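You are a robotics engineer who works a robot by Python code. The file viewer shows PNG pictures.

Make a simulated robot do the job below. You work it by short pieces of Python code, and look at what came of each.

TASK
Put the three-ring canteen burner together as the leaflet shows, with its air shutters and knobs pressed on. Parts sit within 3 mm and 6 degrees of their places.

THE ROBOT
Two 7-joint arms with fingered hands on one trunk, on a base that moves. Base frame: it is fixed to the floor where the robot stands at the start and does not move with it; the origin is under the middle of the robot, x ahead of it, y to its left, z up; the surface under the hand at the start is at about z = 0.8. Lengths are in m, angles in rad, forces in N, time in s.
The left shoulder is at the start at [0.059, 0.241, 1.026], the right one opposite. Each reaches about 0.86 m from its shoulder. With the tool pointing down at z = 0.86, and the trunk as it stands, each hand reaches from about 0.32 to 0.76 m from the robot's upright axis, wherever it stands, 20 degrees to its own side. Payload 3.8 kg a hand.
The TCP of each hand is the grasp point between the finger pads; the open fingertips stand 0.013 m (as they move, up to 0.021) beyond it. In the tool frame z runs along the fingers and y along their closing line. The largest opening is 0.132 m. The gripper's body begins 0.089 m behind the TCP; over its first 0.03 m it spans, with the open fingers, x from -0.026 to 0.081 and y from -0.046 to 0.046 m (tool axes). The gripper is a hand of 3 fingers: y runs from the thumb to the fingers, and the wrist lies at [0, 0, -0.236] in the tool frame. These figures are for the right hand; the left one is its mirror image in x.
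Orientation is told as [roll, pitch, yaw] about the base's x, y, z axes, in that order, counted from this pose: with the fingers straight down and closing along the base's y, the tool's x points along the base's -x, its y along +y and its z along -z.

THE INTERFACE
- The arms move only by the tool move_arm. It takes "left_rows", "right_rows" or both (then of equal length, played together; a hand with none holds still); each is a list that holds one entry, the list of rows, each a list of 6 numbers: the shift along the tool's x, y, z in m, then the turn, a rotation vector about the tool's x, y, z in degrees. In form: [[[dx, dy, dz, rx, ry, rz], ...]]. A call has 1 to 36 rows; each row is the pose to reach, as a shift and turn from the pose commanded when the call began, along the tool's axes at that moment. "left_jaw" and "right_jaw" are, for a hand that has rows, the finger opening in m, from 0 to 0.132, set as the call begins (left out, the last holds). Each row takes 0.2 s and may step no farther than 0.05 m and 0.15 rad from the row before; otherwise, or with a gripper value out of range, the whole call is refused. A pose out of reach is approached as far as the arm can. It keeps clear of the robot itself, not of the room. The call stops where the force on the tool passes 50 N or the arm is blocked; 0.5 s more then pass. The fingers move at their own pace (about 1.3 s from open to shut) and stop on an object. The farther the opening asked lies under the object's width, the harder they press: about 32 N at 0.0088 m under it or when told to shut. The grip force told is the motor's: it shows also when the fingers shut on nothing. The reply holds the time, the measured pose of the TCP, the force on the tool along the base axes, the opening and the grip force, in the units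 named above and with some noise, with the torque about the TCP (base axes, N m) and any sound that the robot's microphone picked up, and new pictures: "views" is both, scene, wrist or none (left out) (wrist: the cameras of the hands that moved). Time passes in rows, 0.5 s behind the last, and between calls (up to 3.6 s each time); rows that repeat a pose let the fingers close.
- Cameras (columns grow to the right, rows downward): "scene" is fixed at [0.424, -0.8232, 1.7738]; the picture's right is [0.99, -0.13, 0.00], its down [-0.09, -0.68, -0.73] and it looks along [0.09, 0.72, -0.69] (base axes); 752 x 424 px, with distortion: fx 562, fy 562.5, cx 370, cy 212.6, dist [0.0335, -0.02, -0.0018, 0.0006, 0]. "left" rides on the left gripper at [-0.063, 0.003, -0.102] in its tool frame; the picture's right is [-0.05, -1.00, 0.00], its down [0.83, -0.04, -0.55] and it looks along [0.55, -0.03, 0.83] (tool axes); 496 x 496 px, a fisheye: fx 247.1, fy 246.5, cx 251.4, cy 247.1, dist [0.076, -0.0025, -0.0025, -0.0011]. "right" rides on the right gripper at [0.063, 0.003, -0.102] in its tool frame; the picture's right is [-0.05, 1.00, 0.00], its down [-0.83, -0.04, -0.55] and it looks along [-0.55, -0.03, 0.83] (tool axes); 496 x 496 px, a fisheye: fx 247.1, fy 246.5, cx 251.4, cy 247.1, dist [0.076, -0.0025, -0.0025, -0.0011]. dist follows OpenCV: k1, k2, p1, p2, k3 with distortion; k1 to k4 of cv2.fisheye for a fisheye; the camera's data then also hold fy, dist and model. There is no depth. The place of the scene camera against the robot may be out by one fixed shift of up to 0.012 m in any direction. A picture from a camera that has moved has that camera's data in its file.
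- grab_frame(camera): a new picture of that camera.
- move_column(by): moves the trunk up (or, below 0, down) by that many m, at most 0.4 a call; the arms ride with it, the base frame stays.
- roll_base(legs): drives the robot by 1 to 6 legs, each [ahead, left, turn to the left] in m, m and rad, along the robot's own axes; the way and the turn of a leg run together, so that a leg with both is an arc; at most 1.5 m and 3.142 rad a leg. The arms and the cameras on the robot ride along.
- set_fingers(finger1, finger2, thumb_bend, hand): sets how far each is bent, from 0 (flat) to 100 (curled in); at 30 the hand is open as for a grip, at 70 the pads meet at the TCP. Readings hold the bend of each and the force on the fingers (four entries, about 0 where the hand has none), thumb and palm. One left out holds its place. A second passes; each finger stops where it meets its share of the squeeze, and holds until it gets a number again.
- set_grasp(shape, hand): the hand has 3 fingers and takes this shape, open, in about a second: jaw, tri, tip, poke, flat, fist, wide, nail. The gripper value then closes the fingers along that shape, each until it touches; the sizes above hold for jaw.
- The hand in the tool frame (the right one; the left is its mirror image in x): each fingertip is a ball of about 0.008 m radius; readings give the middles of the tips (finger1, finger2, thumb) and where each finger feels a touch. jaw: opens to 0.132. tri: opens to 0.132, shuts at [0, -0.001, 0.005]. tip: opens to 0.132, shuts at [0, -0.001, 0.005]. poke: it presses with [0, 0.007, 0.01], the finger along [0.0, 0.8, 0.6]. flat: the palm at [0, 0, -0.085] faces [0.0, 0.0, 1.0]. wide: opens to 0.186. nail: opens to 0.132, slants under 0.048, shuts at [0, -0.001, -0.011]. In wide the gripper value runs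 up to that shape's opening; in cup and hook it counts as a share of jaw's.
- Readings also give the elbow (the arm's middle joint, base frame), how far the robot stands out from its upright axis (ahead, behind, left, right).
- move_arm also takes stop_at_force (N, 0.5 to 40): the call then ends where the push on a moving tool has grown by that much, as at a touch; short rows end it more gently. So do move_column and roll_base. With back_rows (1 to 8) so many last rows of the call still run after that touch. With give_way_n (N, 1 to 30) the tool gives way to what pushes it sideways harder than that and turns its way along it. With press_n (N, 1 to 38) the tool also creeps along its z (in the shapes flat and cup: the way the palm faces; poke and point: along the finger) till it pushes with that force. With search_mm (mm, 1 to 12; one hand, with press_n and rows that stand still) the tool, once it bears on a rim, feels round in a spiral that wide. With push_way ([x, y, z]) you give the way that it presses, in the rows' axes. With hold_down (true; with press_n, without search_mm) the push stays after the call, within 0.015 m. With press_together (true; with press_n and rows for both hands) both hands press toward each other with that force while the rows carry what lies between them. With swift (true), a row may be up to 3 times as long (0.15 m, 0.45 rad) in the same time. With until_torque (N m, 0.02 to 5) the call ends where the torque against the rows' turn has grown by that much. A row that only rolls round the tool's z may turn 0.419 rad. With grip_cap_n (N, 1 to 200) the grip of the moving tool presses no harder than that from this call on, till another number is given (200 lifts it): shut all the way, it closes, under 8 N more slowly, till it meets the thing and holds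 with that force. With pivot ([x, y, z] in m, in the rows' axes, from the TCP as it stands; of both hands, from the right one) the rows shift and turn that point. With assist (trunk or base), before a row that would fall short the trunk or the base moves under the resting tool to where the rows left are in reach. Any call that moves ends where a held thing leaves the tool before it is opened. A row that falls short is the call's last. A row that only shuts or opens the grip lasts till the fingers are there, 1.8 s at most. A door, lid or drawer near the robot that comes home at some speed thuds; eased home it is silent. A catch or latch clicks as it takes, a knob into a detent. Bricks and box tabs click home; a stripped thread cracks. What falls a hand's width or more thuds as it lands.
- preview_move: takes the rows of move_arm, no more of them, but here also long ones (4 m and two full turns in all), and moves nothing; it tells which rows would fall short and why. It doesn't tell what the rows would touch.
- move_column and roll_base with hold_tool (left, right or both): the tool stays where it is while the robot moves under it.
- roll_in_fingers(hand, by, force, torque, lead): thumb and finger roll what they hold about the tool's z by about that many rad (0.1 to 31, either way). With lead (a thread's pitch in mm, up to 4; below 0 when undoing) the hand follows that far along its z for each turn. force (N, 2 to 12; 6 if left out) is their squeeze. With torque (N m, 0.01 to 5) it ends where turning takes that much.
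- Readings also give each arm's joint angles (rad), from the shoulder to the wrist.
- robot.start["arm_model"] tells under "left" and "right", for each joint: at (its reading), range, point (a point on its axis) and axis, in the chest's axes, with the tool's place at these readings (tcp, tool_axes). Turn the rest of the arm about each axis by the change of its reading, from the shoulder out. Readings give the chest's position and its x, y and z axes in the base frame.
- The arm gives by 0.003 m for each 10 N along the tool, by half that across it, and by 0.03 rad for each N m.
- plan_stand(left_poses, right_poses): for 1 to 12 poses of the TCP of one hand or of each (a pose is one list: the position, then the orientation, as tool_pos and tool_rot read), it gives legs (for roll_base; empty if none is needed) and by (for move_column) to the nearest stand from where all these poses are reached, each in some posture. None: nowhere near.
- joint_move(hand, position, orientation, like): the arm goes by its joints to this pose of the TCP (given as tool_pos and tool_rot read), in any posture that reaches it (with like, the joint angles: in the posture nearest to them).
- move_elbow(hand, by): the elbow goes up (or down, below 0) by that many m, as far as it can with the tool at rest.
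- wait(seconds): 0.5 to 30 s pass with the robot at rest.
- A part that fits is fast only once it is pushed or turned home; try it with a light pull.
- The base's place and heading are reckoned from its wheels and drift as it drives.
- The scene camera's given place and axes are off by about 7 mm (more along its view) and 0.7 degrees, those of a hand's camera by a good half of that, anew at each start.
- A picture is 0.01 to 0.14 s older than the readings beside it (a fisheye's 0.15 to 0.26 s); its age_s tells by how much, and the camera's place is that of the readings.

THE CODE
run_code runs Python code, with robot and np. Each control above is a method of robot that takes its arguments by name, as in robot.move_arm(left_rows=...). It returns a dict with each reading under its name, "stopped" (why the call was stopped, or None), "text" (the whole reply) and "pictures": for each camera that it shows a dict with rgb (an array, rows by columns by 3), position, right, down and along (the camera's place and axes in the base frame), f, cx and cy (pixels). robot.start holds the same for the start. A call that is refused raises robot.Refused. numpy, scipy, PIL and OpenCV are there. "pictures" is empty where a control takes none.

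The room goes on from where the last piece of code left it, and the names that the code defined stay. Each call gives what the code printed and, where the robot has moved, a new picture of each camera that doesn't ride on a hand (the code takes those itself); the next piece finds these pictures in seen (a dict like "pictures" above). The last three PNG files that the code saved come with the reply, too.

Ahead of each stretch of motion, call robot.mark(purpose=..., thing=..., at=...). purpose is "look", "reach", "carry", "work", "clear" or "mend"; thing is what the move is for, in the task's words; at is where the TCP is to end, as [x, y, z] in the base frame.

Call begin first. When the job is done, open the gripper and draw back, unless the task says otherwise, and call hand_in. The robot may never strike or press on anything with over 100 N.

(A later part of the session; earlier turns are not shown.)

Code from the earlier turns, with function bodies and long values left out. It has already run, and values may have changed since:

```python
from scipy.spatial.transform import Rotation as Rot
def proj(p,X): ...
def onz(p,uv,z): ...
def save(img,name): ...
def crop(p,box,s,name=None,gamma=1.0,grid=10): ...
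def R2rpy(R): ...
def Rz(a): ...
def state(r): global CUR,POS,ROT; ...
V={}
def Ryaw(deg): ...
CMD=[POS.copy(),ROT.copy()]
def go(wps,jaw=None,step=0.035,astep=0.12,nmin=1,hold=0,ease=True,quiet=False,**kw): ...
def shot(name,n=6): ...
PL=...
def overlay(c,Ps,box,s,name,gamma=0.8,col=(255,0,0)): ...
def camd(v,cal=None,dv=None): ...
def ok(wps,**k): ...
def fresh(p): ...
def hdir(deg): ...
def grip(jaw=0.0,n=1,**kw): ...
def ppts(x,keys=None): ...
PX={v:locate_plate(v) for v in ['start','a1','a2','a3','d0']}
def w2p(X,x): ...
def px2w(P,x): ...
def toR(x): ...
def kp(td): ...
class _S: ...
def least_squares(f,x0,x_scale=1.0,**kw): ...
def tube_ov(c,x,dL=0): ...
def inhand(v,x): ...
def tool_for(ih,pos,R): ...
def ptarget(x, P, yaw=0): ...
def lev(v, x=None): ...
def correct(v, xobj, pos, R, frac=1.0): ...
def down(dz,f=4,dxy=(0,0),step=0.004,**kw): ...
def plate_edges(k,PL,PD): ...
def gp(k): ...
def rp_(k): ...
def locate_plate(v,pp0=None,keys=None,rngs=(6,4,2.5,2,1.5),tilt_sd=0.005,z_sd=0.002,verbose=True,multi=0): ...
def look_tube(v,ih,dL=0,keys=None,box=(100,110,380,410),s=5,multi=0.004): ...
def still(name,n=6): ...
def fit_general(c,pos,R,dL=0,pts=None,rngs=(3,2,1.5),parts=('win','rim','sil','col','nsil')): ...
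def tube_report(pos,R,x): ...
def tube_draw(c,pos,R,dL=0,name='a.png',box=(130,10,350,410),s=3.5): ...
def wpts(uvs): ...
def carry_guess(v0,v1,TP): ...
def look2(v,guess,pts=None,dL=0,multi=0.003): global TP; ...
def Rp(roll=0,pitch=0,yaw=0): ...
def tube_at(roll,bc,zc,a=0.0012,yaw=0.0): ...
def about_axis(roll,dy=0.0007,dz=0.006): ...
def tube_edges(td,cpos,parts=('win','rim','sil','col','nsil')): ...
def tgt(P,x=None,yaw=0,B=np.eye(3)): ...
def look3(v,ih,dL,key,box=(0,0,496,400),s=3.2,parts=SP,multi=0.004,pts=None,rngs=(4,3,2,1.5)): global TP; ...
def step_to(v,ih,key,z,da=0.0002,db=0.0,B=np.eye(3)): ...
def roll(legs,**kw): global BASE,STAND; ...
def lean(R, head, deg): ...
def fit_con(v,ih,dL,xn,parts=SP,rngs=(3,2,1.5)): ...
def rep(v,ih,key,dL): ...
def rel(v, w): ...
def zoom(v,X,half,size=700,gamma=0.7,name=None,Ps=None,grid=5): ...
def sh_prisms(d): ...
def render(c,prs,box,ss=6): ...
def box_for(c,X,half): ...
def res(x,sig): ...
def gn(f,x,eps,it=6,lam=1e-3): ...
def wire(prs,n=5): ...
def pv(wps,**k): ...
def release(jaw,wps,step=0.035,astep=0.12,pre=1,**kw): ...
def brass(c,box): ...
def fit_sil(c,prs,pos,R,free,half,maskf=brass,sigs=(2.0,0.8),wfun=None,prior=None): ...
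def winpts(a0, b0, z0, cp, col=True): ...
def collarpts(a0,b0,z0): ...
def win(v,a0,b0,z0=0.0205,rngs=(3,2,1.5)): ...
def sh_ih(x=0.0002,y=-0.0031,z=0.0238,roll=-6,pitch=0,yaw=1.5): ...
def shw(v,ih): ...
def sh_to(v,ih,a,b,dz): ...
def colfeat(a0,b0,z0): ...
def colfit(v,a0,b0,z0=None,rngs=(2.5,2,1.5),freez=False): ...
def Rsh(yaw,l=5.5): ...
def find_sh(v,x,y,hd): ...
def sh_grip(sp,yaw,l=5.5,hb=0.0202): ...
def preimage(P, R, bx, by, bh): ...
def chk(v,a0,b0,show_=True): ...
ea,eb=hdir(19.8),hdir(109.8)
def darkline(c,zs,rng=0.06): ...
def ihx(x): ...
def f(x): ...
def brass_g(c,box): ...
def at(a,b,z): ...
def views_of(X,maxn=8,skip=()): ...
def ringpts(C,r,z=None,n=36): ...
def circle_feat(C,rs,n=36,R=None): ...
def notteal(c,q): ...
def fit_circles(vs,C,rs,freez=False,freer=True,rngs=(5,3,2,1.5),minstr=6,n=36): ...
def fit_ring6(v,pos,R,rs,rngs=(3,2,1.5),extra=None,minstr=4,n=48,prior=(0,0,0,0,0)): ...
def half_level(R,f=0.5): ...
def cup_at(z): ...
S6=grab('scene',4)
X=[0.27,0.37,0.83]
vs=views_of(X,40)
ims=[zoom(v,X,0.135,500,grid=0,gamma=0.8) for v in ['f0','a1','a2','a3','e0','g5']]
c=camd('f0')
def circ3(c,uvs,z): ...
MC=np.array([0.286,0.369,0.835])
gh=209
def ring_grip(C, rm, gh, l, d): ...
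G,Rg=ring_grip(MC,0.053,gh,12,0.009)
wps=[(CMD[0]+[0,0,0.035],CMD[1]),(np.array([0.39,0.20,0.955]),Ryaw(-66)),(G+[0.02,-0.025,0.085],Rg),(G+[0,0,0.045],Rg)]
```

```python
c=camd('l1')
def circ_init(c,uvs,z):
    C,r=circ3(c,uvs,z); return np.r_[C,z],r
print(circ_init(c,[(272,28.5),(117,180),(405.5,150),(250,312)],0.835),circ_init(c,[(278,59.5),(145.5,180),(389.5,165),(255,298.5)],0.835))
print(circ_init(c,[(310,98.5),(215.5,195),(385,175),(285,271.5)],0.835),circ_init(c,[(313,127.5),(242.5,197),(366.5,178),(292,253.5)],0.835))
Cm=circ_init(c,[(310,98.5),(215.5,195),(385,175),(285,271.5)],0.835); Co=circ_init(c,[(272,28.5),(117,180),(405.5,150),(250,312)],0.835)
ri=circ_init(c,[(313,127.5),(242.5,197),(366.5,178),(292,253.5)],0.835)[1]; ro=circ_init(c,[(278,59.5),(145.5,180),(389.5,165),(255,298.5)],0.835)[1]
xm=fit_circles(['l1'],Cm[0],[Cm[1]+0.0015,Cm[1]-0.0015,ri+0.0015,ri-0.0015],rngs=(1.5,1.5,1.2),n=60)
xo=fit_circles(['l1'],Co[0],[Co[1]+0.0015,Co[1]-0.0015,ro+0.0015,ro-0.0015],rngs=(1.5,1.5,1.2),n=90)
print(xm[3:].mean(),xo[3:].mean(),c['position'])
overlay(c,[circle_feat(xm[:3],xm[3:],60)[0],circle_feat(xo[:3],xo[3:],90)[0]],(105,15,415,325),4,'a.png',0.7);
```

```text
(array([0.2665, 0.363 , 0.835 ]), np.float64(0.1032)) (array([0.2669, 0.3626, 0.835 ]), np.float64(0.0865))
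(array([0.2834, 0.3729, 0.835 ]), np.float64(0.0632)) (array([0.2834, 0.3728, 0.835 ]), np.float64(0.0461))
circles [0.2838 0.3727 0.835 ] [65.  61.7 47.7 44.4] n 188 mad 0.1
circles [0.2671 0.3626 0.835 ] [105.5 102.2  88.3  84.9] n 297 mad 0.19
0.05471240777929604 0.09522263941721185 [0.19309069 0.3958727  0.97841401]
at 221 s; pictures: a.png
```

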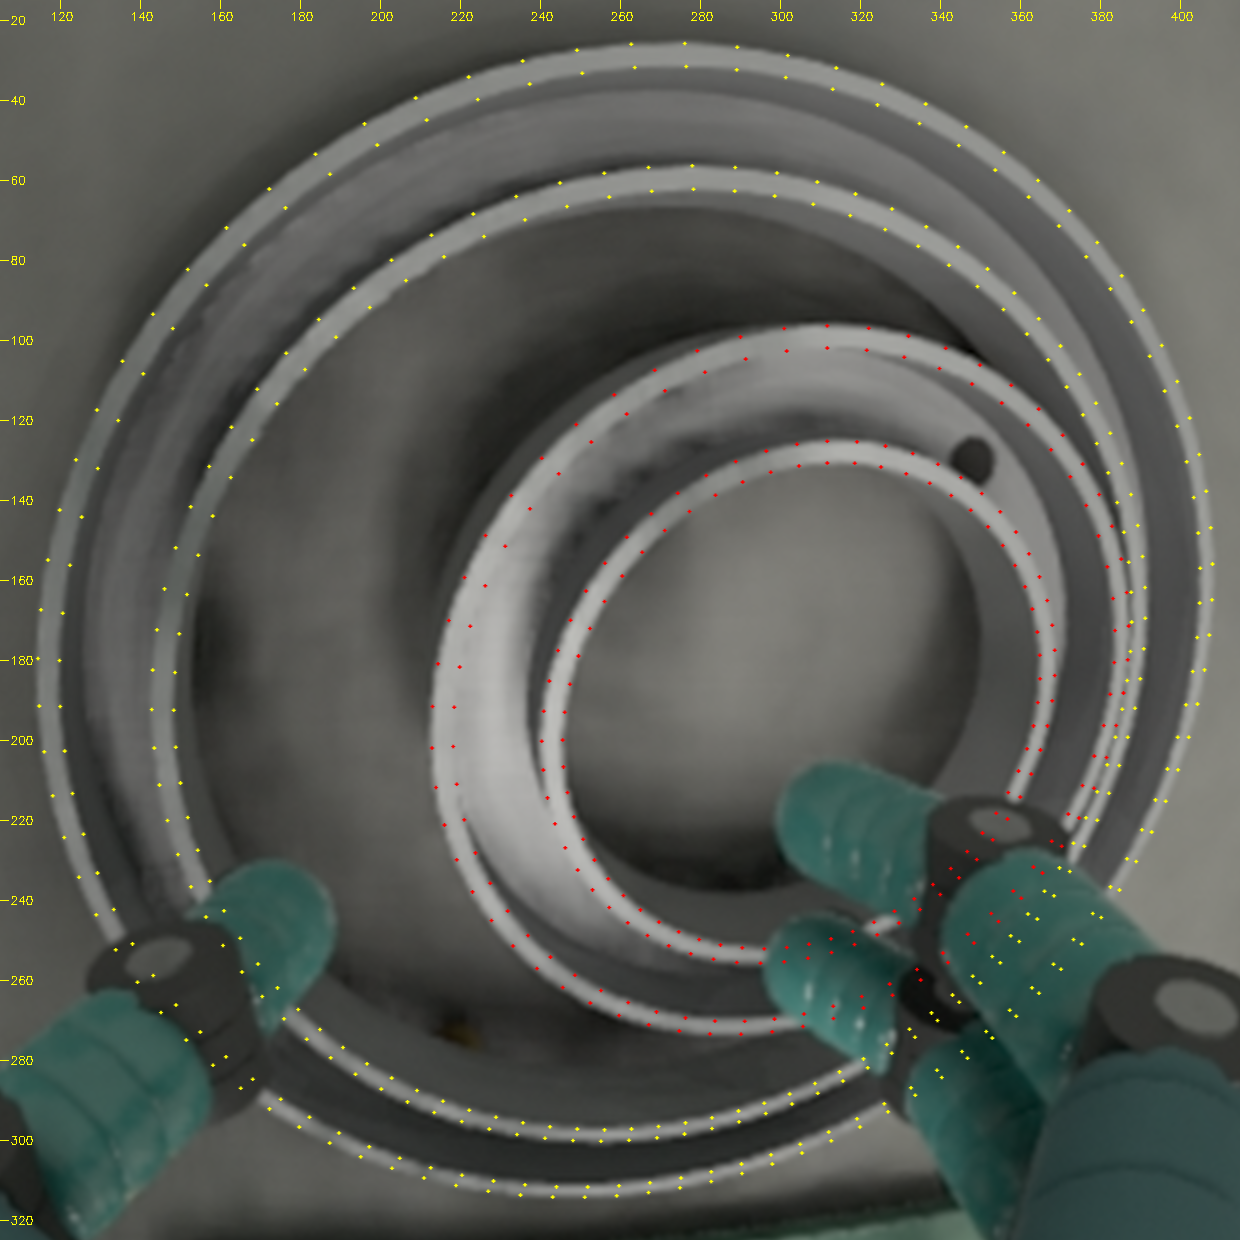

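```python
RMID=[(0.0641,0),(0.0609,0),(0.0471,0),(0.0439,0)]; ROUT=[(0.1041,0),(0.1009,0),(0.0871,0),(0.0839,0)]
def to_z(c,X,z): return c['position']+(X-c['position'])*(z-c['position'][2])/(X[2]-c['position'][2])
mp,mR,_=fit_ring6('l1',to_z(c,xm[:3],0.8368),np.eye(3),RMID,rngs=(1.5,1.2),n=60)
op,oR,_=fit_ring6('l1',to_z(c,xo[:3],0.8368),np.eye(3),ROUT,rngs=(1.5,1.2),n=90)
def hole_angle(c,uv,pos,R,rm):
    s=least_squares(lambda y: proj(c,pos+R@[rm*np.cos(y[0]/rm),rm*np.sin(y[0]/rm),-y[1]])-uv,[np.arctan2(*(R.T@(onz(c,uv,pos[2]-0.008)-pos))[[1,0]])*rm,0.008],x_scale=0.001)
    return np.degrees(s.x[0]/rm),s.x[1]
ha,hd=hole_angle(c,np.array((348,130.3)),mp,mR,0.054); print(ha,hd)
gh=np.degrees(np.arctan2(*(op-mp)[[1,0]]))%360; print(gh)
MP=(mp,mR@Rz(np.radians(ha)))
G,Rg=ring_grip(mp,0.0532,gh,12,0.0095)
w=rel('l1',(G,Rg)); print(w[0]-CMD[0])
go([(w[0]+[0,0,0.022],w[1]),w],jaw=0.029,step=0.012,stop_at_force=4)
p=still('l2'); c=camd('l2')
mp2,mR2,Pf=fit_ring6('l2',mp,mR,RMID,rngs=(3,2,1.2),n=60)
overlay(c,[Pf],(120,80,440,340),3.6,'a.png',0.7); print(CUR['right_finger forces'])
print('want',(ring_grip(mp2,0.0532,gh,12,0.0095)[0]-p['tp']).round(4))
```

```text
ring [0.2825 0.373  0.837 ] tilt [ 0.43 -0.31] n 195 mad 0.11
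ring [0.2662 0.3627 0.837 ] tilt [ 0.28 -0.4 ] n 299 mad 0.1
79.3719023881087 0.015008430190515308
212.30694238671833
[-0.00250308  0.00154053 -0.04270709]
t 223.0 stop None pos [0.2386 0.3452 0.8311] rpy [ 11.6  -0.1 -57.5] F [0.0, 0.4, 0.1] M [-0.01, -0.01, 0.02] w 0.0292 g 0.1 q [2.354, 0.038, -1.395, 1.51, 1.534, -1.475, 1.73] elb [0.3639, 0.0723, 1.0977]
  > right joints allow a turn about the tool's z of: [1.222, -4.712]
  err mm [ 2.1  0.7 -1.9] deg [-0.37  0.15  0.21]
F [0.2, -0.7, -0.7] M [-0.01, -0.02, -0.01] w 0.0292 g 0.0
l2 tool [0.2375 0.3436 0.832 ] [ 11.76  -0.12 -57.67] sd [0. 0. 0.]
ring [0.284  0.3718 0.8371] tilt [ 0.33 -0.28] n 187 mad 0.1
[0.1, 0.0, 0.0, 0.1, 0.1, 0.1]
want [ 0.0009 -0.0006  0.0003]
at 223 s; pictures: scene, a.png
```

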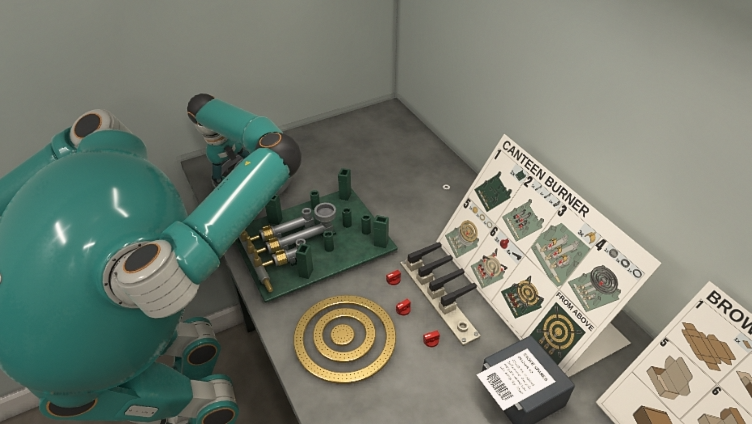

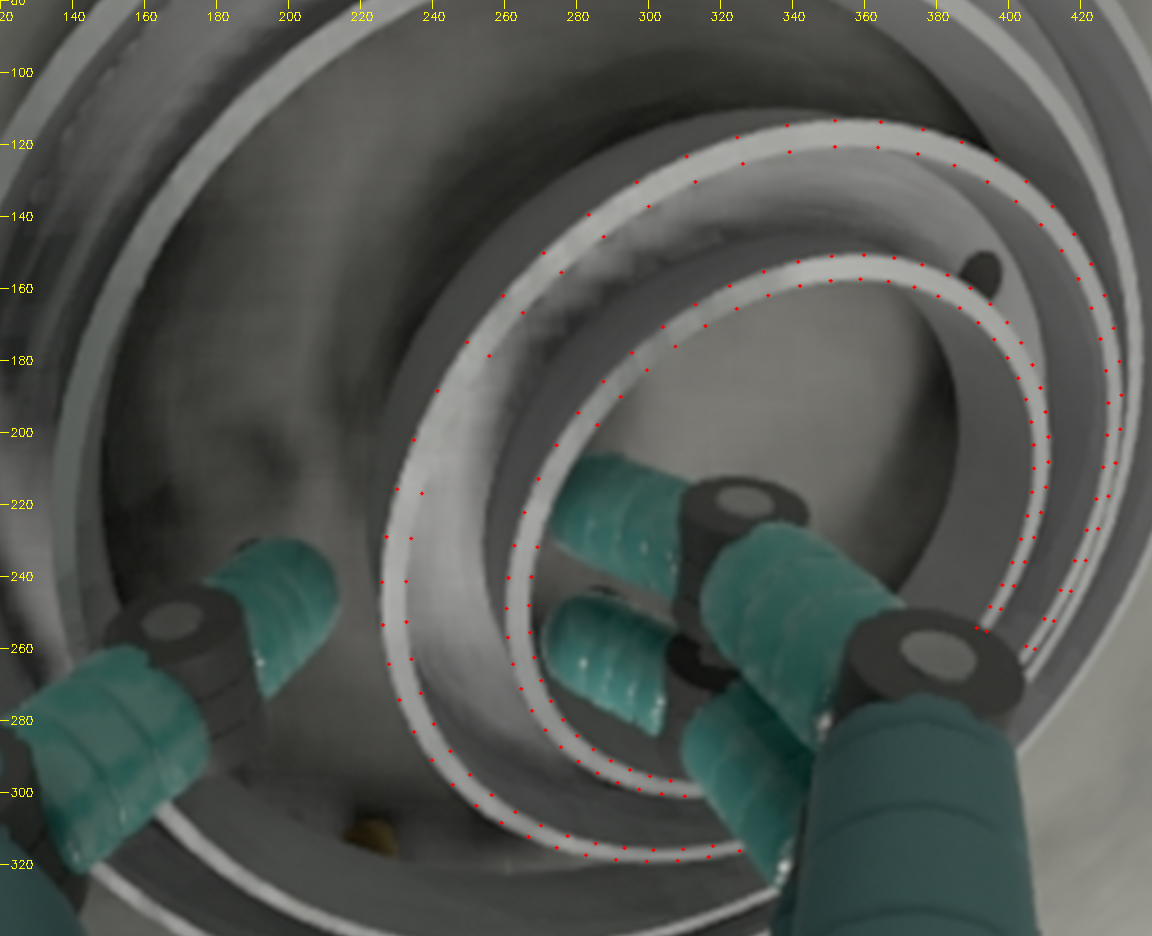

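```python
ha2,hd2=hole_angle(c,np.array((392.3,156.3)),mp2,mR2,0.054); print(ha2,hd2)
MP=(mp2,mR2@Rz(np.radians((ha+ha2)/2)))
r=grip(0.0,grip_cap_n=200,n=5)
p=shot('l3'); mp3,mR3,Pf=fit_ring6('l3',*MP,RMID,rngs=(4,3,2,1.2),n=60); print(CUR['right_touch'])
overlay(camd('l3'),[Pf],(120,80,440,340),3.2,'b.png',0.7)
```

```text
80.18428777994748 0.014815821886890238
t 225.3 stop None pos [0.2384 0.3451 0.8308] rpy [ 11.5  -0.1 -57.5] F [0.6, -0.7, 0.2] M [0.02, 0.05, -0.03] w 0.0176 g 31.8 q [2.353, 0.038, -1.395, 1.51, 1.534, -1.473, 1.728] elb [0.3657, 0.0728, 1.0968]
  > right joints allow a turn about the tool's z of: [1.222, -4.712]
  tips [[0.0116, 0.0158, 0.0048], [-0.0122, 0.0149, 0.0048], [0.0, -0.016, 0.0037]] [14.9, 14.5, 0.0, 0.1, 29.1, 0.0]
l3 tool [0.2375 0.3436 0.8317] [ 11.68  -0.07 -57.67] sd [0. 0. 0.]
ring [0.2823 0.371  0.8375] tilt [-0.    0.14] n 178 mad 0.1
[[0.0129, 0.0112, 0.0041], [-0.0124, 0.0109, 0.0037], [-0.0009, -0.0104, 0.0044]]
at 225 s; pictures: scene, b.png
```

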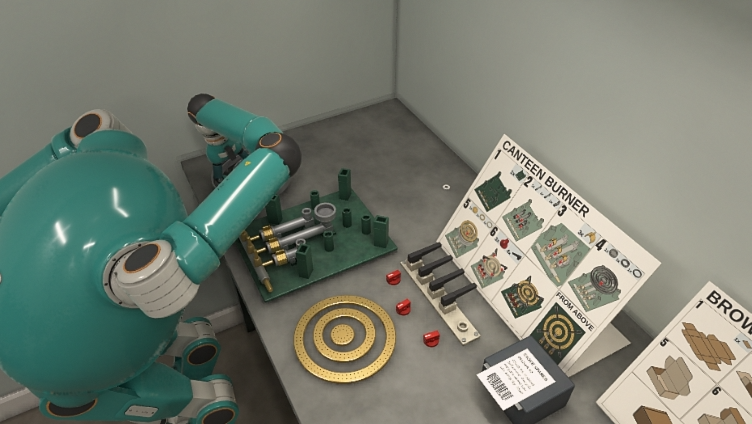

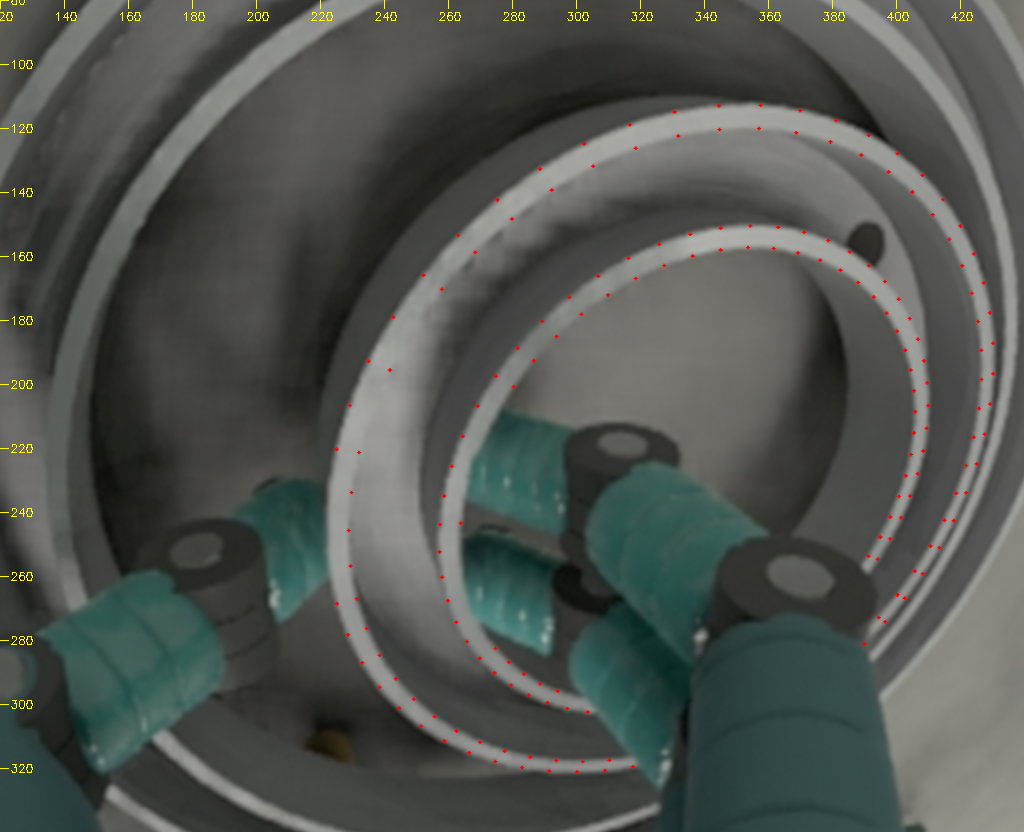

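```python
p=V['l3']; ha3,_=hole_angle(camd('l3'),np.array((390.5,156.5)),mp3,mR3,0.054); print(ha3)
mR3=mR3@Rz(np.radians(ha3*0.5))
IHm=(p['tR'].T@(mp3-p['tp']),p['tR'].T@mR3)
robot.mark(purpose='carry',thing='middle ring burner body',at=list(map(float,tool_for(IHm,*tgt([0,0,0.076],PX['i4'],125.4))[0])))
go([(CMD[0]+0.004*hdir(gh)+[0,0,0.02],CMD[1]),(CMD[0]+0.004*hdir(gh)+[0.004,-0.006,0.055],CMD[1])],step=0.014)
p=still('l4'); print(CUR['right_mean force'],CUR['right_finger forces'],CUR['right_touch'])
def ring_in(v,ih,rs,rngs=(4,3,2,1.2),n=60):
    p=V[v]; a,b,Pf=fit_ring6(v,p['tp']+p['tR']@ih[0],p['tR']@ih[1],rs,rngs=rngs,n=n)
    ih2=(p['tR'].T@(a-p['tp']),p['tR'].T@b); print('in hand',(ih2[0]*1000).round(1),'turned',np.degrees(Rot.from_matrix(ih2[1]@ih[1].T).as_rotvec()).round(1)); return ih2,a,b,Pf
IHm4,a,b,Pf=ring_in('l4',IHm,RMID)
overlay(camd('l4'),[Pf],(120,80,440,340),3.2,'a.png',0.7);
```

```text
0.25876854516348674
t 226.7 stop None pos [0.2407 0.3366 0.8868] rpy [ 11.5  -0.1 -57.5] F [-0.1, 0.0, -1.8] M [-0.04, 0.12, 0.0] w 0.0178 g 31.5 q [2.417, 0.089, -1.299, 1.525, 1.604, -1.559, 1.707] elb [0.3697, 0.0616, 1.1249]
  > right joints allow a turn about the tool's z of: [1.222, -4.712]
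  err mm [ 3.5  0.2 -1.2] deg [-0.43  0.25  0.21]
F [0.5, 0.0, -1.5] M [-0.04, 0.05, -0.03] w 0.0178 g 31.9
l4 tool [0.239  0.3371 0.8862] [ 11.56  -0.07 -57.61] sd [0. 0. 0.]
[-0.1, 0.03, -1.98] [15.6, 15.3, 0.0, 0.0, 30.2, 0.0] [[0.0127, 0.012, 0.005], [-0.0123, 0.0106, 0.0034], [0.0002, -0.0101, 0.0037]]
ring [0.284  0.3647 0.8911] tilt [0.66 1.26] n 179 mad 0.1
in hand [-0.8 52.7  5.8] turned [ 1.  -0.6 -0.1]
at 227 s; pictures: scene, a.png
```

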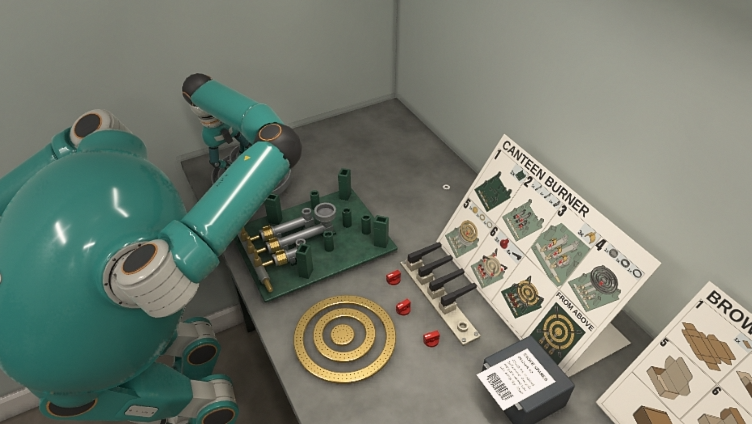

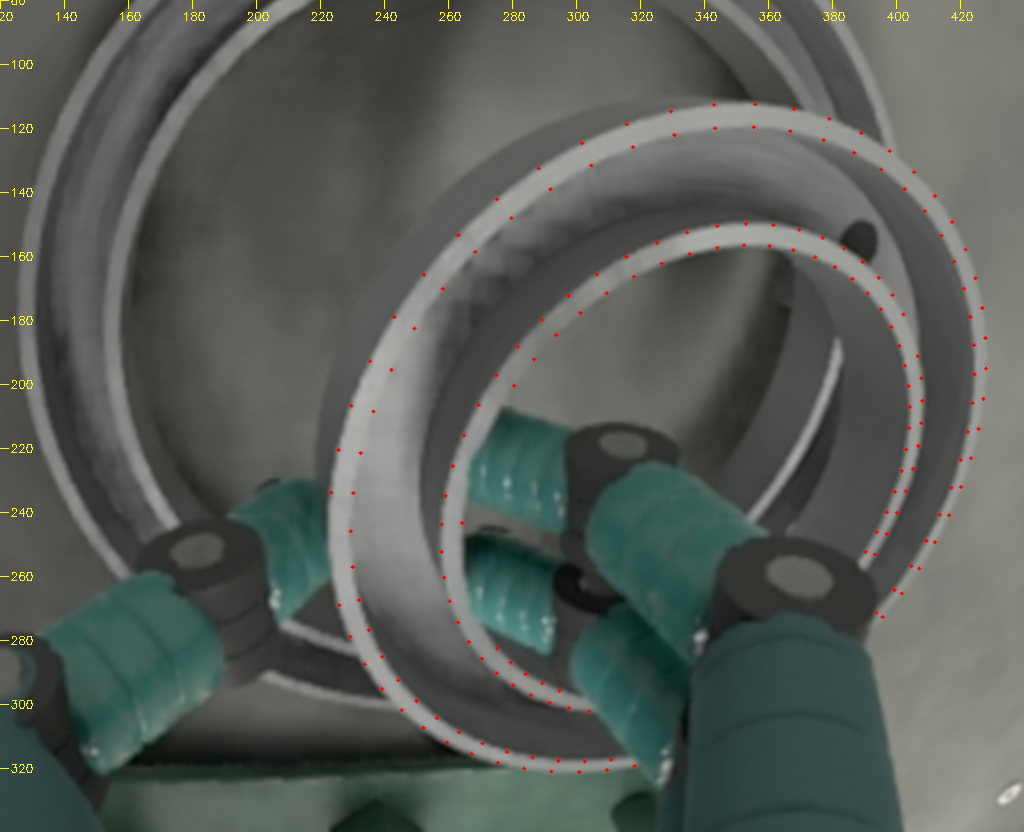

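```python
PC=np.array([0.4492,0.1298,0.8152,np.radians(19.75),0,0])
def ring_at(ih,ztop,ang,x=None,dxy=(0,0)):
    x=PC if x is None else x
    return tool_for(ih,np.array([x[0]+dxy[0],x[1]+dxy[1],ztop]),Rz(x[3]+np.radians(ang)))
wf=ring_at(IHm4,0.928,125.4); w2=ring_at(IHm4,0.955,118,dxy=(-0.012,0.018)); w1=ring_at(IHm4,0.955,80,dxy=(-0.115,0.17))
print(wf[0],np.degrees(R2rpy(wf[1])))
wps=[w1,w2,wf]
if ok(wps,step=0.028,astep=0.09):
    go(wps,step=0.028,astep=0.09)
    p=still('l5'); IHm5,a,b,Pf=ring_in('l5',IHm4,RMID)
    PX['l5']=locate_plate('l5',pp0=PX['i4'],multi=0.005)
    overlay(camd('l5'),[ppts(PX['l5']),Pf],(40,20,480,420),2.8,'a.png',0.7)
```

```text
[0.45530629 0.07747858 0.92200959] [12.79974299  0.64068041  7.58284231]
t 230.6 stop None pos [0.4585 0.0767 0.9227] rpy [12.8  0.7  7.5] F [0.3, 0.4, -2.3] M [-0.11, -0.03, -0.01] w 0.0179 g 31.6 q [1.899, 1.112, -0.956, 2.016, 1.768, -1.585, -0.019] elb [0.4712, -0.2659, 1.0773]
  > right joints allow a turn about the tool's z of: [3.142, -2.967]
  err mm [ 3.2 -0.8  0.7] deg [ 0.02  0.11 -0.08]
F [-1.0, -0.4, -1.2] M [-0.12, 0.0, -0.03] w 0.0179 g 31.8
l5 tool [0.4562 0.076  0.9227] [12.7   0.89  7.38] sd [0. 0. 0.]
ring [0.4503 0.1285 0.9287] tilt [0.24 0.01] n 181 mad 0.1
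in hand [-0.7 52.9  5.7] turned [-0.1 -0.  -0. ]
plate l5 [0.4477 0.1275 0.8143] [19.8  -0.22  0.36] n 82 mad 0.2 score 290.0
at 231 s; pictures: scene, a.png
```

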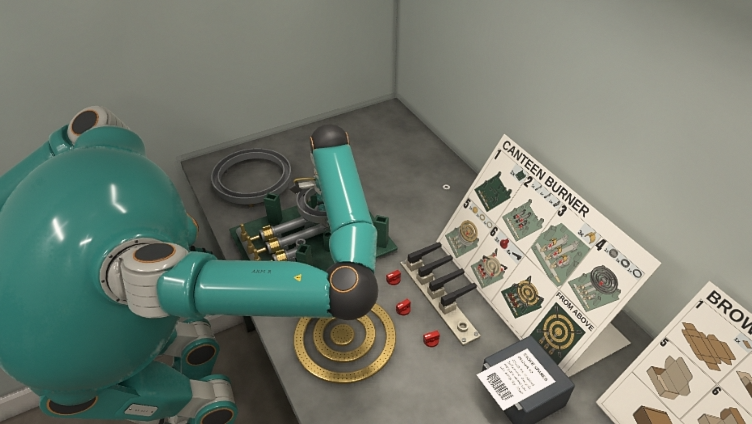

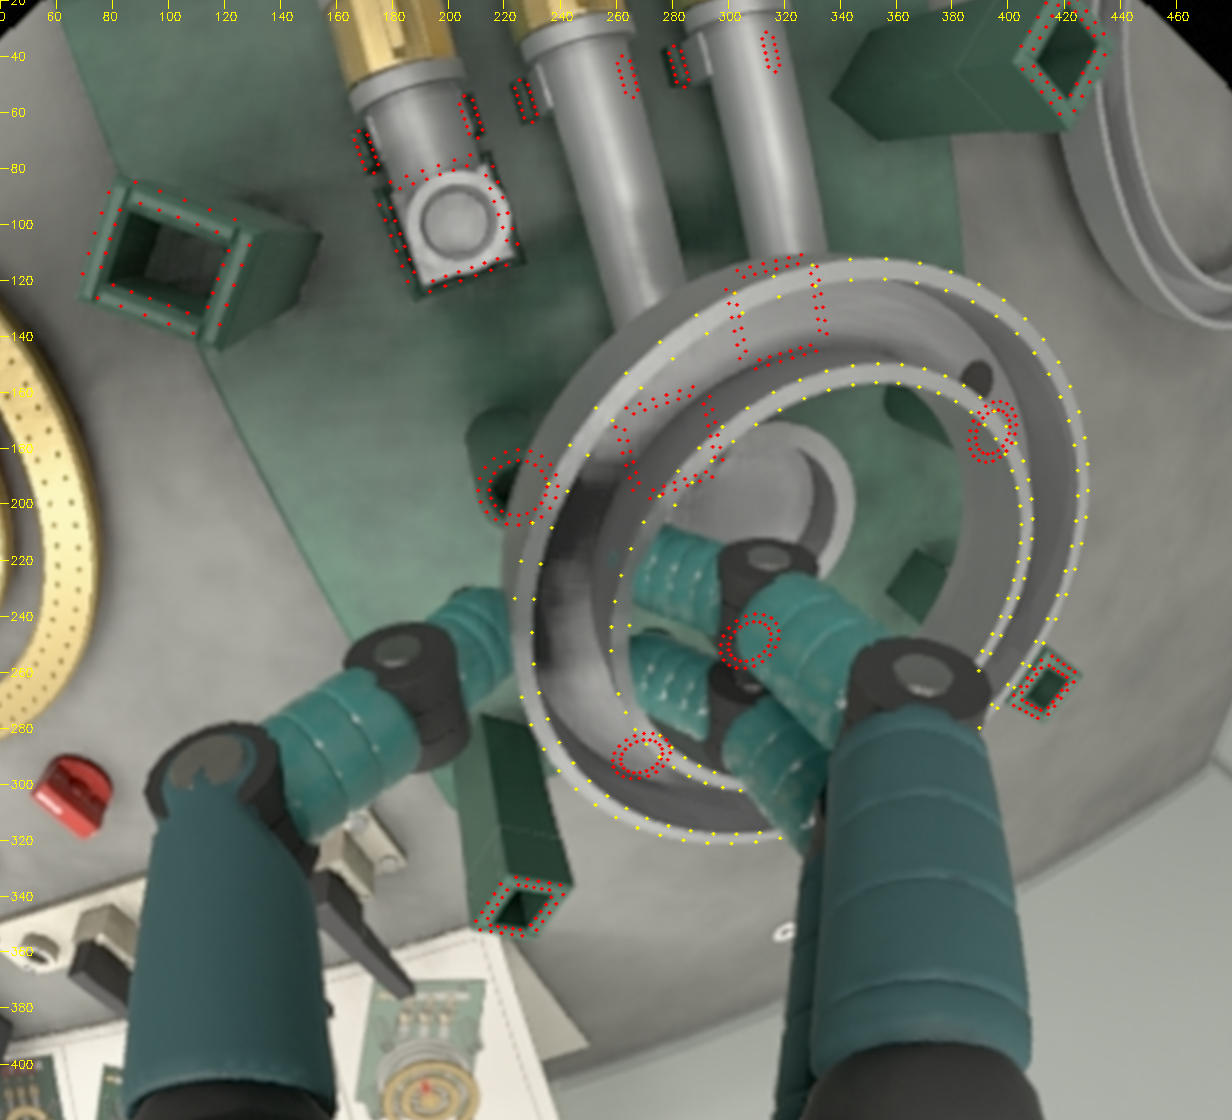

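```python
c=camd('l5'); x=PX['l5']
xk=fit_circles(['l5'],onz(c,(203,99),0.8667),[0.011,0.0083],freer=False,rngs=(2,1.5)); print('sR',(w2p(xk[:3],x)[:2]-PL['sR']).round(4))
xk=fit_circles(['l5'],onz(c,(203,99),0.8667),[0.011],freer=True,rngs=(2,1.5)); print('sR',(w2p(xk[:3],x)[:2]-PL['sR']).round(4))
pc=px2w([0.0005,0,0],x); pc[2]=0.895
def vis_cup(P,N,c):
    U=proj(c,P); return (U[:,0]>312)&(U[:,1]<222)
cp_,cR_,Pc=fit_ring6('l5',pc,np.eye(3),[(0.024,0),(0.019,0)],extra=vis_cup,prior=(0,0,3000,300,300)); print('cup',w2p(cp_,x).round(4))
hh,hd=hole_angle(c,np.array((389,155.7)),a,b,0.054); print('hole',hh,hd)
print('ring',w2p(a,x).round(4),np.degrees(np.arctan2(b[1,0],b[0,0])-x[3])+hh)
zoom('l5',a+b@[0.054,0,-0.015],0.015,500,name='b.png',Ps=[ringpts(a+b@[0.054,0,-0.015],0.004,n=16)])
overlay(c,[Pc,ppts(x)],(170,70,360,240),5,'a.png',0.7);
```

```text
circles [0.3858 0.0587 0.8667] [11.   8.3] n 67 mad 0.08
sR [0.0011 0.0001]
circles [0.3858 0.0587 0.8667] [11.1] n 31 mad 0.09
sR [0.0012 0.0001]
ring [0.4465 0.1257 0.895 ] tilt [-0. -0.] n 32 mad 0.09
cup [-0.0022 -0.0014  0.0807]
hole 0.4935423449175561 0.014449241278327312
ring [ 2.000e-03 -1.000e-04  1.144e-01] 125.64255553032312
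at 231 s; pictures: b.png, a.png
```

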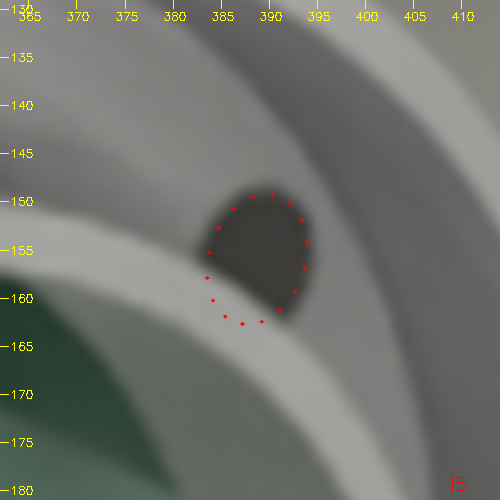

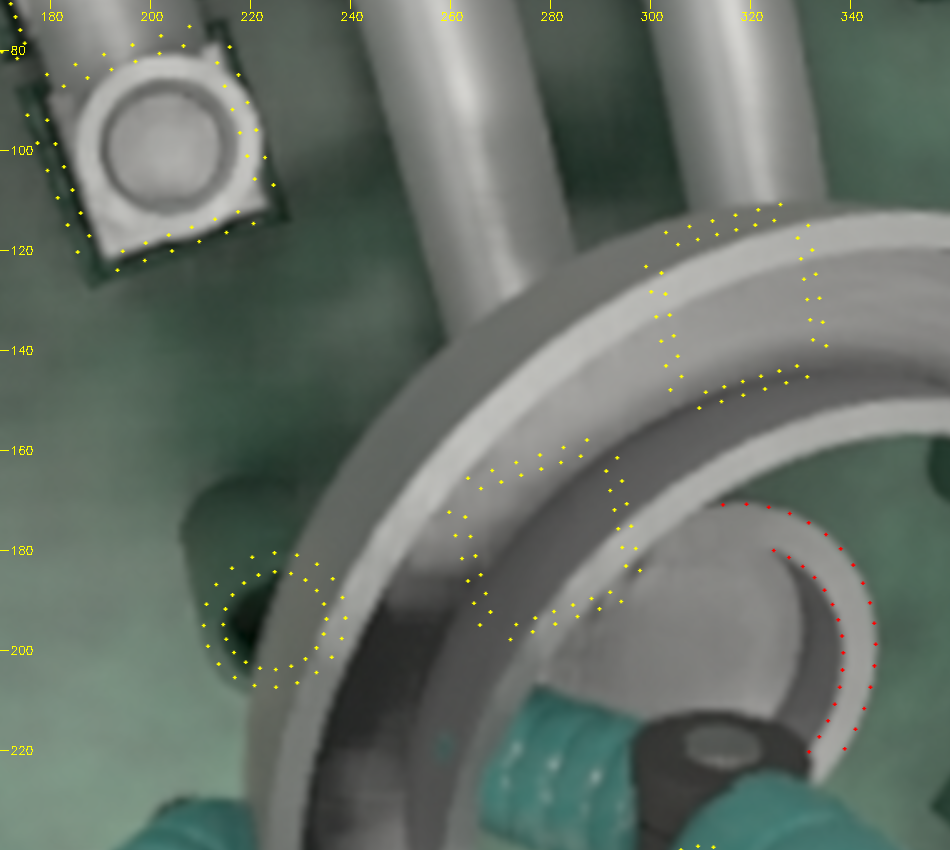

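```python
IHm5=(IHm5[0],IHm5[1]@Rz(np.radians(0.3)))
def ring_to(v,ih,ztop,ang,da=0.0003,db=0.0):
    x=PX[v]; C=px2w([da,db,0.052],x); C[2]=ztop
    return rel(v,tool_for(ih,C,Rz(x[3]+np.radians(ang))))
w=ring_to('l5',IHm5,0.9055,125.4); print(w[0]-CMD[0])
go([w],step=0.009,stop_at_force=4)
p=still('l6'); IHm6,a,b,Pf=ring_in('l6',IHm5,RMID,rngs=(2,1.2))
PX['l6']=locate_plate('l6',pp0=PX['l5'],multi=0.002); x=PX['l6']; c=camd('l6')
xk=fit_circles(['l6'],xk[:3],[0.011,0.0083],freer=False,rngs=(3,2,1.5)); print('sR',(w2p(xk[:3],x)[:2]-PL['sR']).round(4))
print('ring',w2p(a,x).round(4),w2p(a,PX['l5']).round(4),np.degrees(np.arctan2(b[1,0],b[0,0])-x[3]))
overlay(c,[ppts(x),Pf],(40,20,480,420),2.8,'a.png',0.7);
```

```text
[-0.00201782 -0.00073762 -0.02316326]
t 232.4 stop None pos [0.4546 0.0769 0.8993] rpy [12.7  0.7  7.3] F [-0.1, 0.0, -1.0] M [-0.08, 0.0, 0.03] w 0.0179 g 32.1 q [1.855, 1.11, -0.974, 2.049, 1.721, -1.552, -0.007] elb [0.4692, -0.2649, 1.0628]
  > right joints allow a turn about the tool's z of: [2.967, -2.967]
  err mm [1.3 0.2 0.5] deg [-0.09  0.28 -0.26]
F [-0.1, -0.8, -1.8] M [-0.04, -0.04, -0.01] w 0.0179 g 31.5
l6 tool [0.4541 0.077  0.8999] [12.76  0.9   7.31] sd [0. 0. 0.]
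ring [0.4482 0.1295 0.906 ] tilt [ 0.28 -0.05] n 182 mad 0.09
in hand [-0.7 52.9  5.7] turned [-0.  0.  0.]
plate l6 [0.4482 0.1292 0.815 ] [19.92 -0.11  0.59] n 75 mad 0.12 score 308.0
circles [0.3856 0.0578 0.8667] [11.   8.3] n 44 mad 0.36
sR [-0.0006 -0.0018]
ring [-0.0008  0.0003  0.091 ] [0.0005 0.0015 0.0917] 125.25146261012421
at 233 s; pictures: scene, a.png
```

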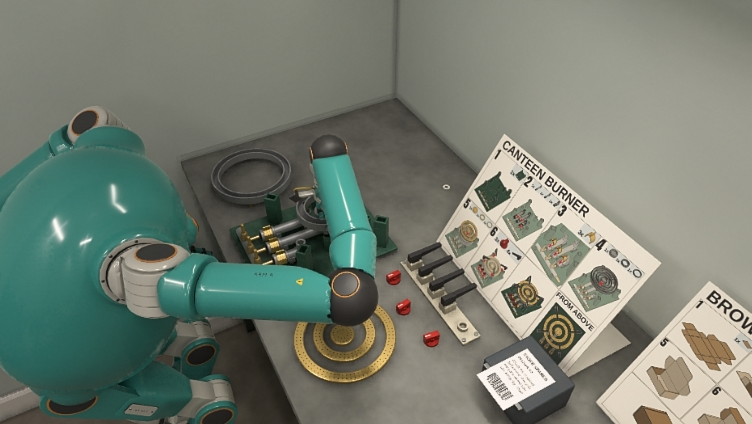

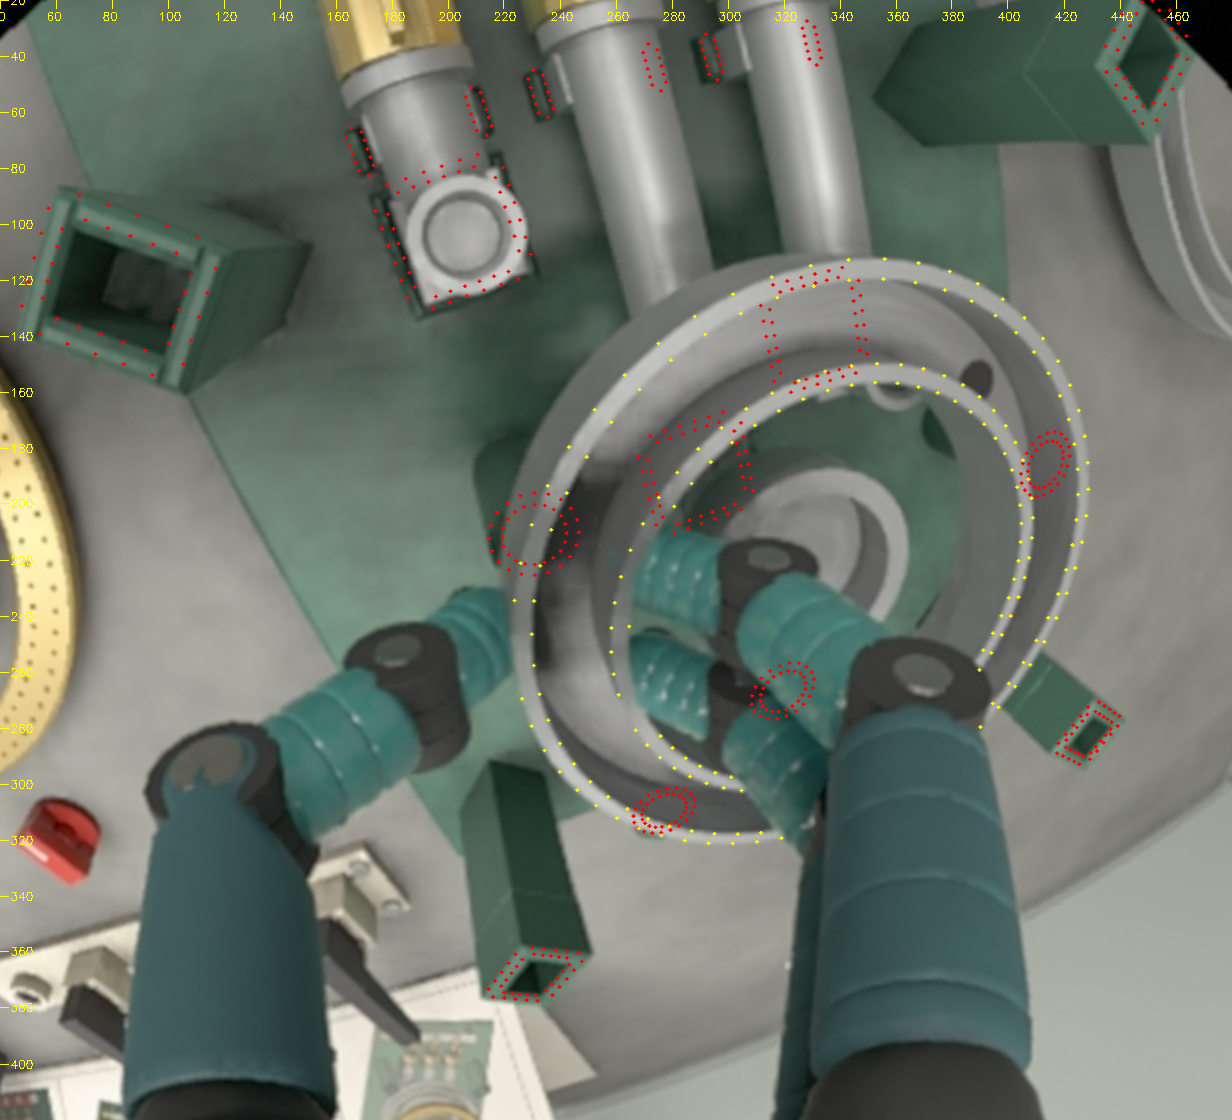

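```python
w1=ring_to('l6',IHm6,0.903,125.4,da=0.0002); w2=ring_to('l6',IHm6,0.887,125.4,da=0.0002); print(w1[0]-CMD[0])
r=go([w1,w2],step=0.004,ease=False,stop_at_force=5)
p=still('l7'); IHm7,a,b,Pf=ring_in('l7',IHm6,RMID,rngs=(3,2,1.2)); print(CUR['right_mean force'])
PX['l7']=locate_plate('l7',pp0=PX['l6'],multi=0.002); x=PX['l7']; c=camd('l7')
print('ring',w2p(a,x).round(4),np.degrees(np.arctan2(b[1,0],b[0,0])-x[3]))
overlay(c,[ppts(x),Pf],(40,20,480,420),2.8,'a.png',0.7);
```

```text
[ 8.12488493e-04 -5.30944329e-05 -2.89248049e-03]
t 234.2 stop stopped in row 4 (right hand): the force on the tool changed by as much as was asked; the commanded pose now lies on the row's line, as far along as the tool got pos [0.457  0.0759 0.8921] rpy [12.5  0.2  7.3] F [0.4, 0.7, -1.5] M [-0.09, -0.02, -0.01] w 0.0179 g 32.5 q [1.845, 1.108, -0.981, 2.054, 1.7, -1.545, -0.009] elb [0.4684, -0.2629, 1.0657]
  > right joints allow a turn about the tool's z of: [2.967, -2.967]
  > stopped in row 4 (right hand): the force on the tool changed by as much as was asked; the commanded pose now lies on the row's line, as far along as the tool got
F [0.1, 1.4, -1.5] M [-0.1, -0.04, -0.02] w 0.018 g 31.8
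l7 tool [0.455  0.0761 0.8919] [12.41  0.36  7.36] sd [0. 0. 0.]
ring [0.4489 0.1285 0.898 ] tilt [-0.42 -0.11] n 182 mad 0.1
in hand [-0.6 52.8  5.4] turned [-0.3 -0.2 -0. ]
[0.19, 0.66, -1.06]
plate l7 [0.4474 0.1286 0.8134] [19.99 -0.18  0.51] n 75 mad 0.15 score 294.0
ring [ 0.0005 -0.0006  0.0846] 125.23648921211544
at 235 s; pictures: scene, a.png
```

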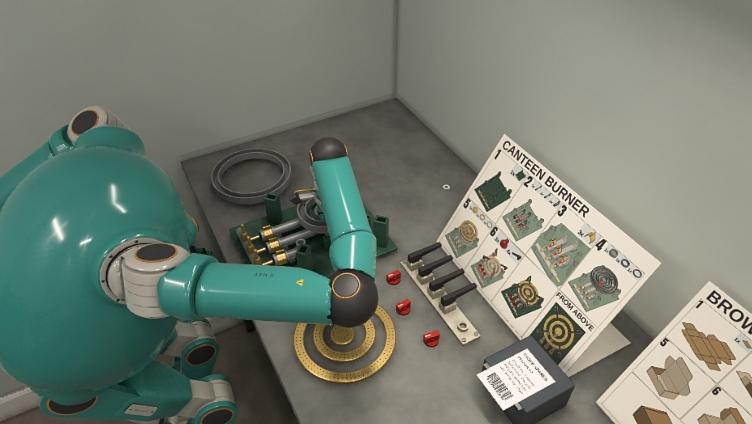

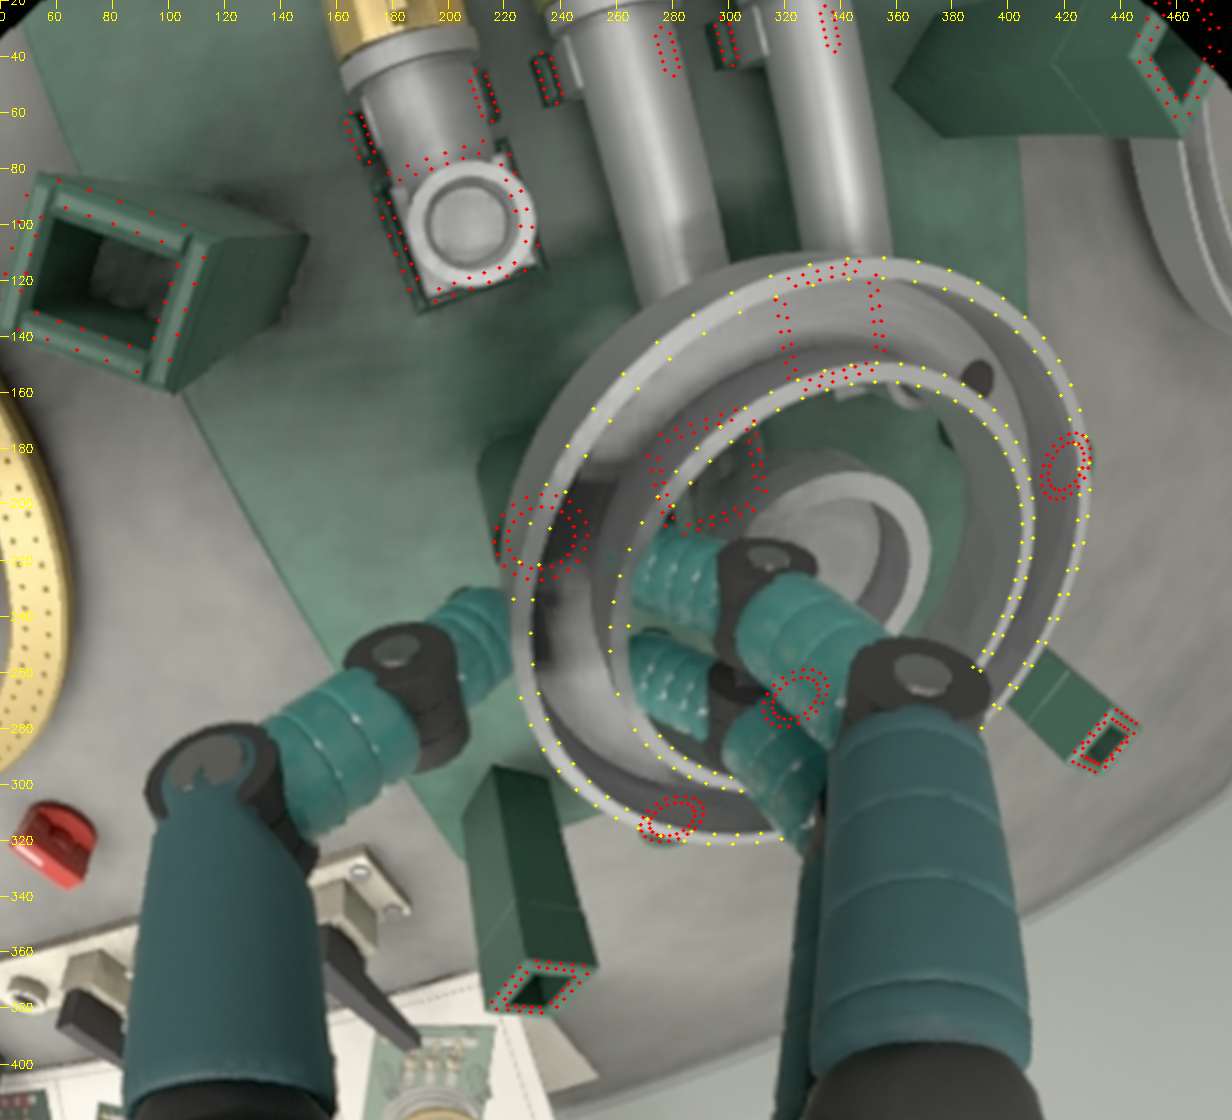

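```python
w1=(CMD[0]+eb*0.0009-ea*0.0003,CMD[1]); w2=(w1[0]+[0,0,-0.011],CMD[1])
r=go([w1,w2],step=0.003,ease=False,stop_at_force=8)
p=still('l8'); IHm8,a,b,Pf=ring_in('l8',IHm7,RMID,rngs=(3,2,1.2)); print(CUR['right_mean force'],CUR['right_finger forces'],CUR['right_touch'])
PX['l8']=locate_plate('l8',pp0=PX['l7'],multi=0.002); x=PX['l8']; c=camd('l8')
print('ring',w2p(a,x).round(4),np.degrees(np.arctan2(b[1,0],b[0,0])-x[3]))
overlay(c,[ppts(x),Pf],(180,80,480,360),4,'a.png',0.7);
```

```text
t 236.1 stop stopped in row 4 (right hand): the force on the tool changed by as much as was asked; the commanded pose now lies on the row's line, as far along as the tool got pos [0.4566 0.0772 0.8914] rpy [12.5  0.2  7.3] F [1.0, 1.2, -2.1] M [-0.05, 0.0, 0.0] w 0.0181 g 32.1 q [1.841, 1.105, -0.981, 2.054, 1.696, -1.545, -0.007] elb [0.4716, -0.2651, 1.0609]
  > right joints allow a turn about the tool's z of: [2.967, -2.967]
  > stopped in row 4 (right hand): the force on the tool changed by as much as was asked; the commanded pose now lies on the row's line, as far along as the tool got
F [1.9, 1.6, -2.4] M [-0.05, -0.05, -0.04] w 0.0181 g 32.2
l8 tool [0.4548 0.0766 0.8922] [12.53  0.16  7.32] sd [0. 0. 0.]
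ring [0.4485 0.1287 0.899 ] tilt [-1.89 -1.13] n 184 mad 0.1
in hand [-0.4 52.7  4.8] turned [-0.7 -1.4 -0.3]
[1.26, 1.09, -2.16] [17.0, 15.1, 0.1, 0.0, 29.2, 0.1] [[0.0131, 0.0108, 0.004], [-0.0135, 0.0109, 0.0043], [-0.0004, -0.0099, 0.0042]]
plate l8 [0.4494 0.1299 0.8136] [19.76  0.04  0.13] n 78 mad 0.2 score 260.0
ring [-0.0014 -0.0007  0.0854] 125.41261333995683
at 237 s; pictures: scene, a.png
```

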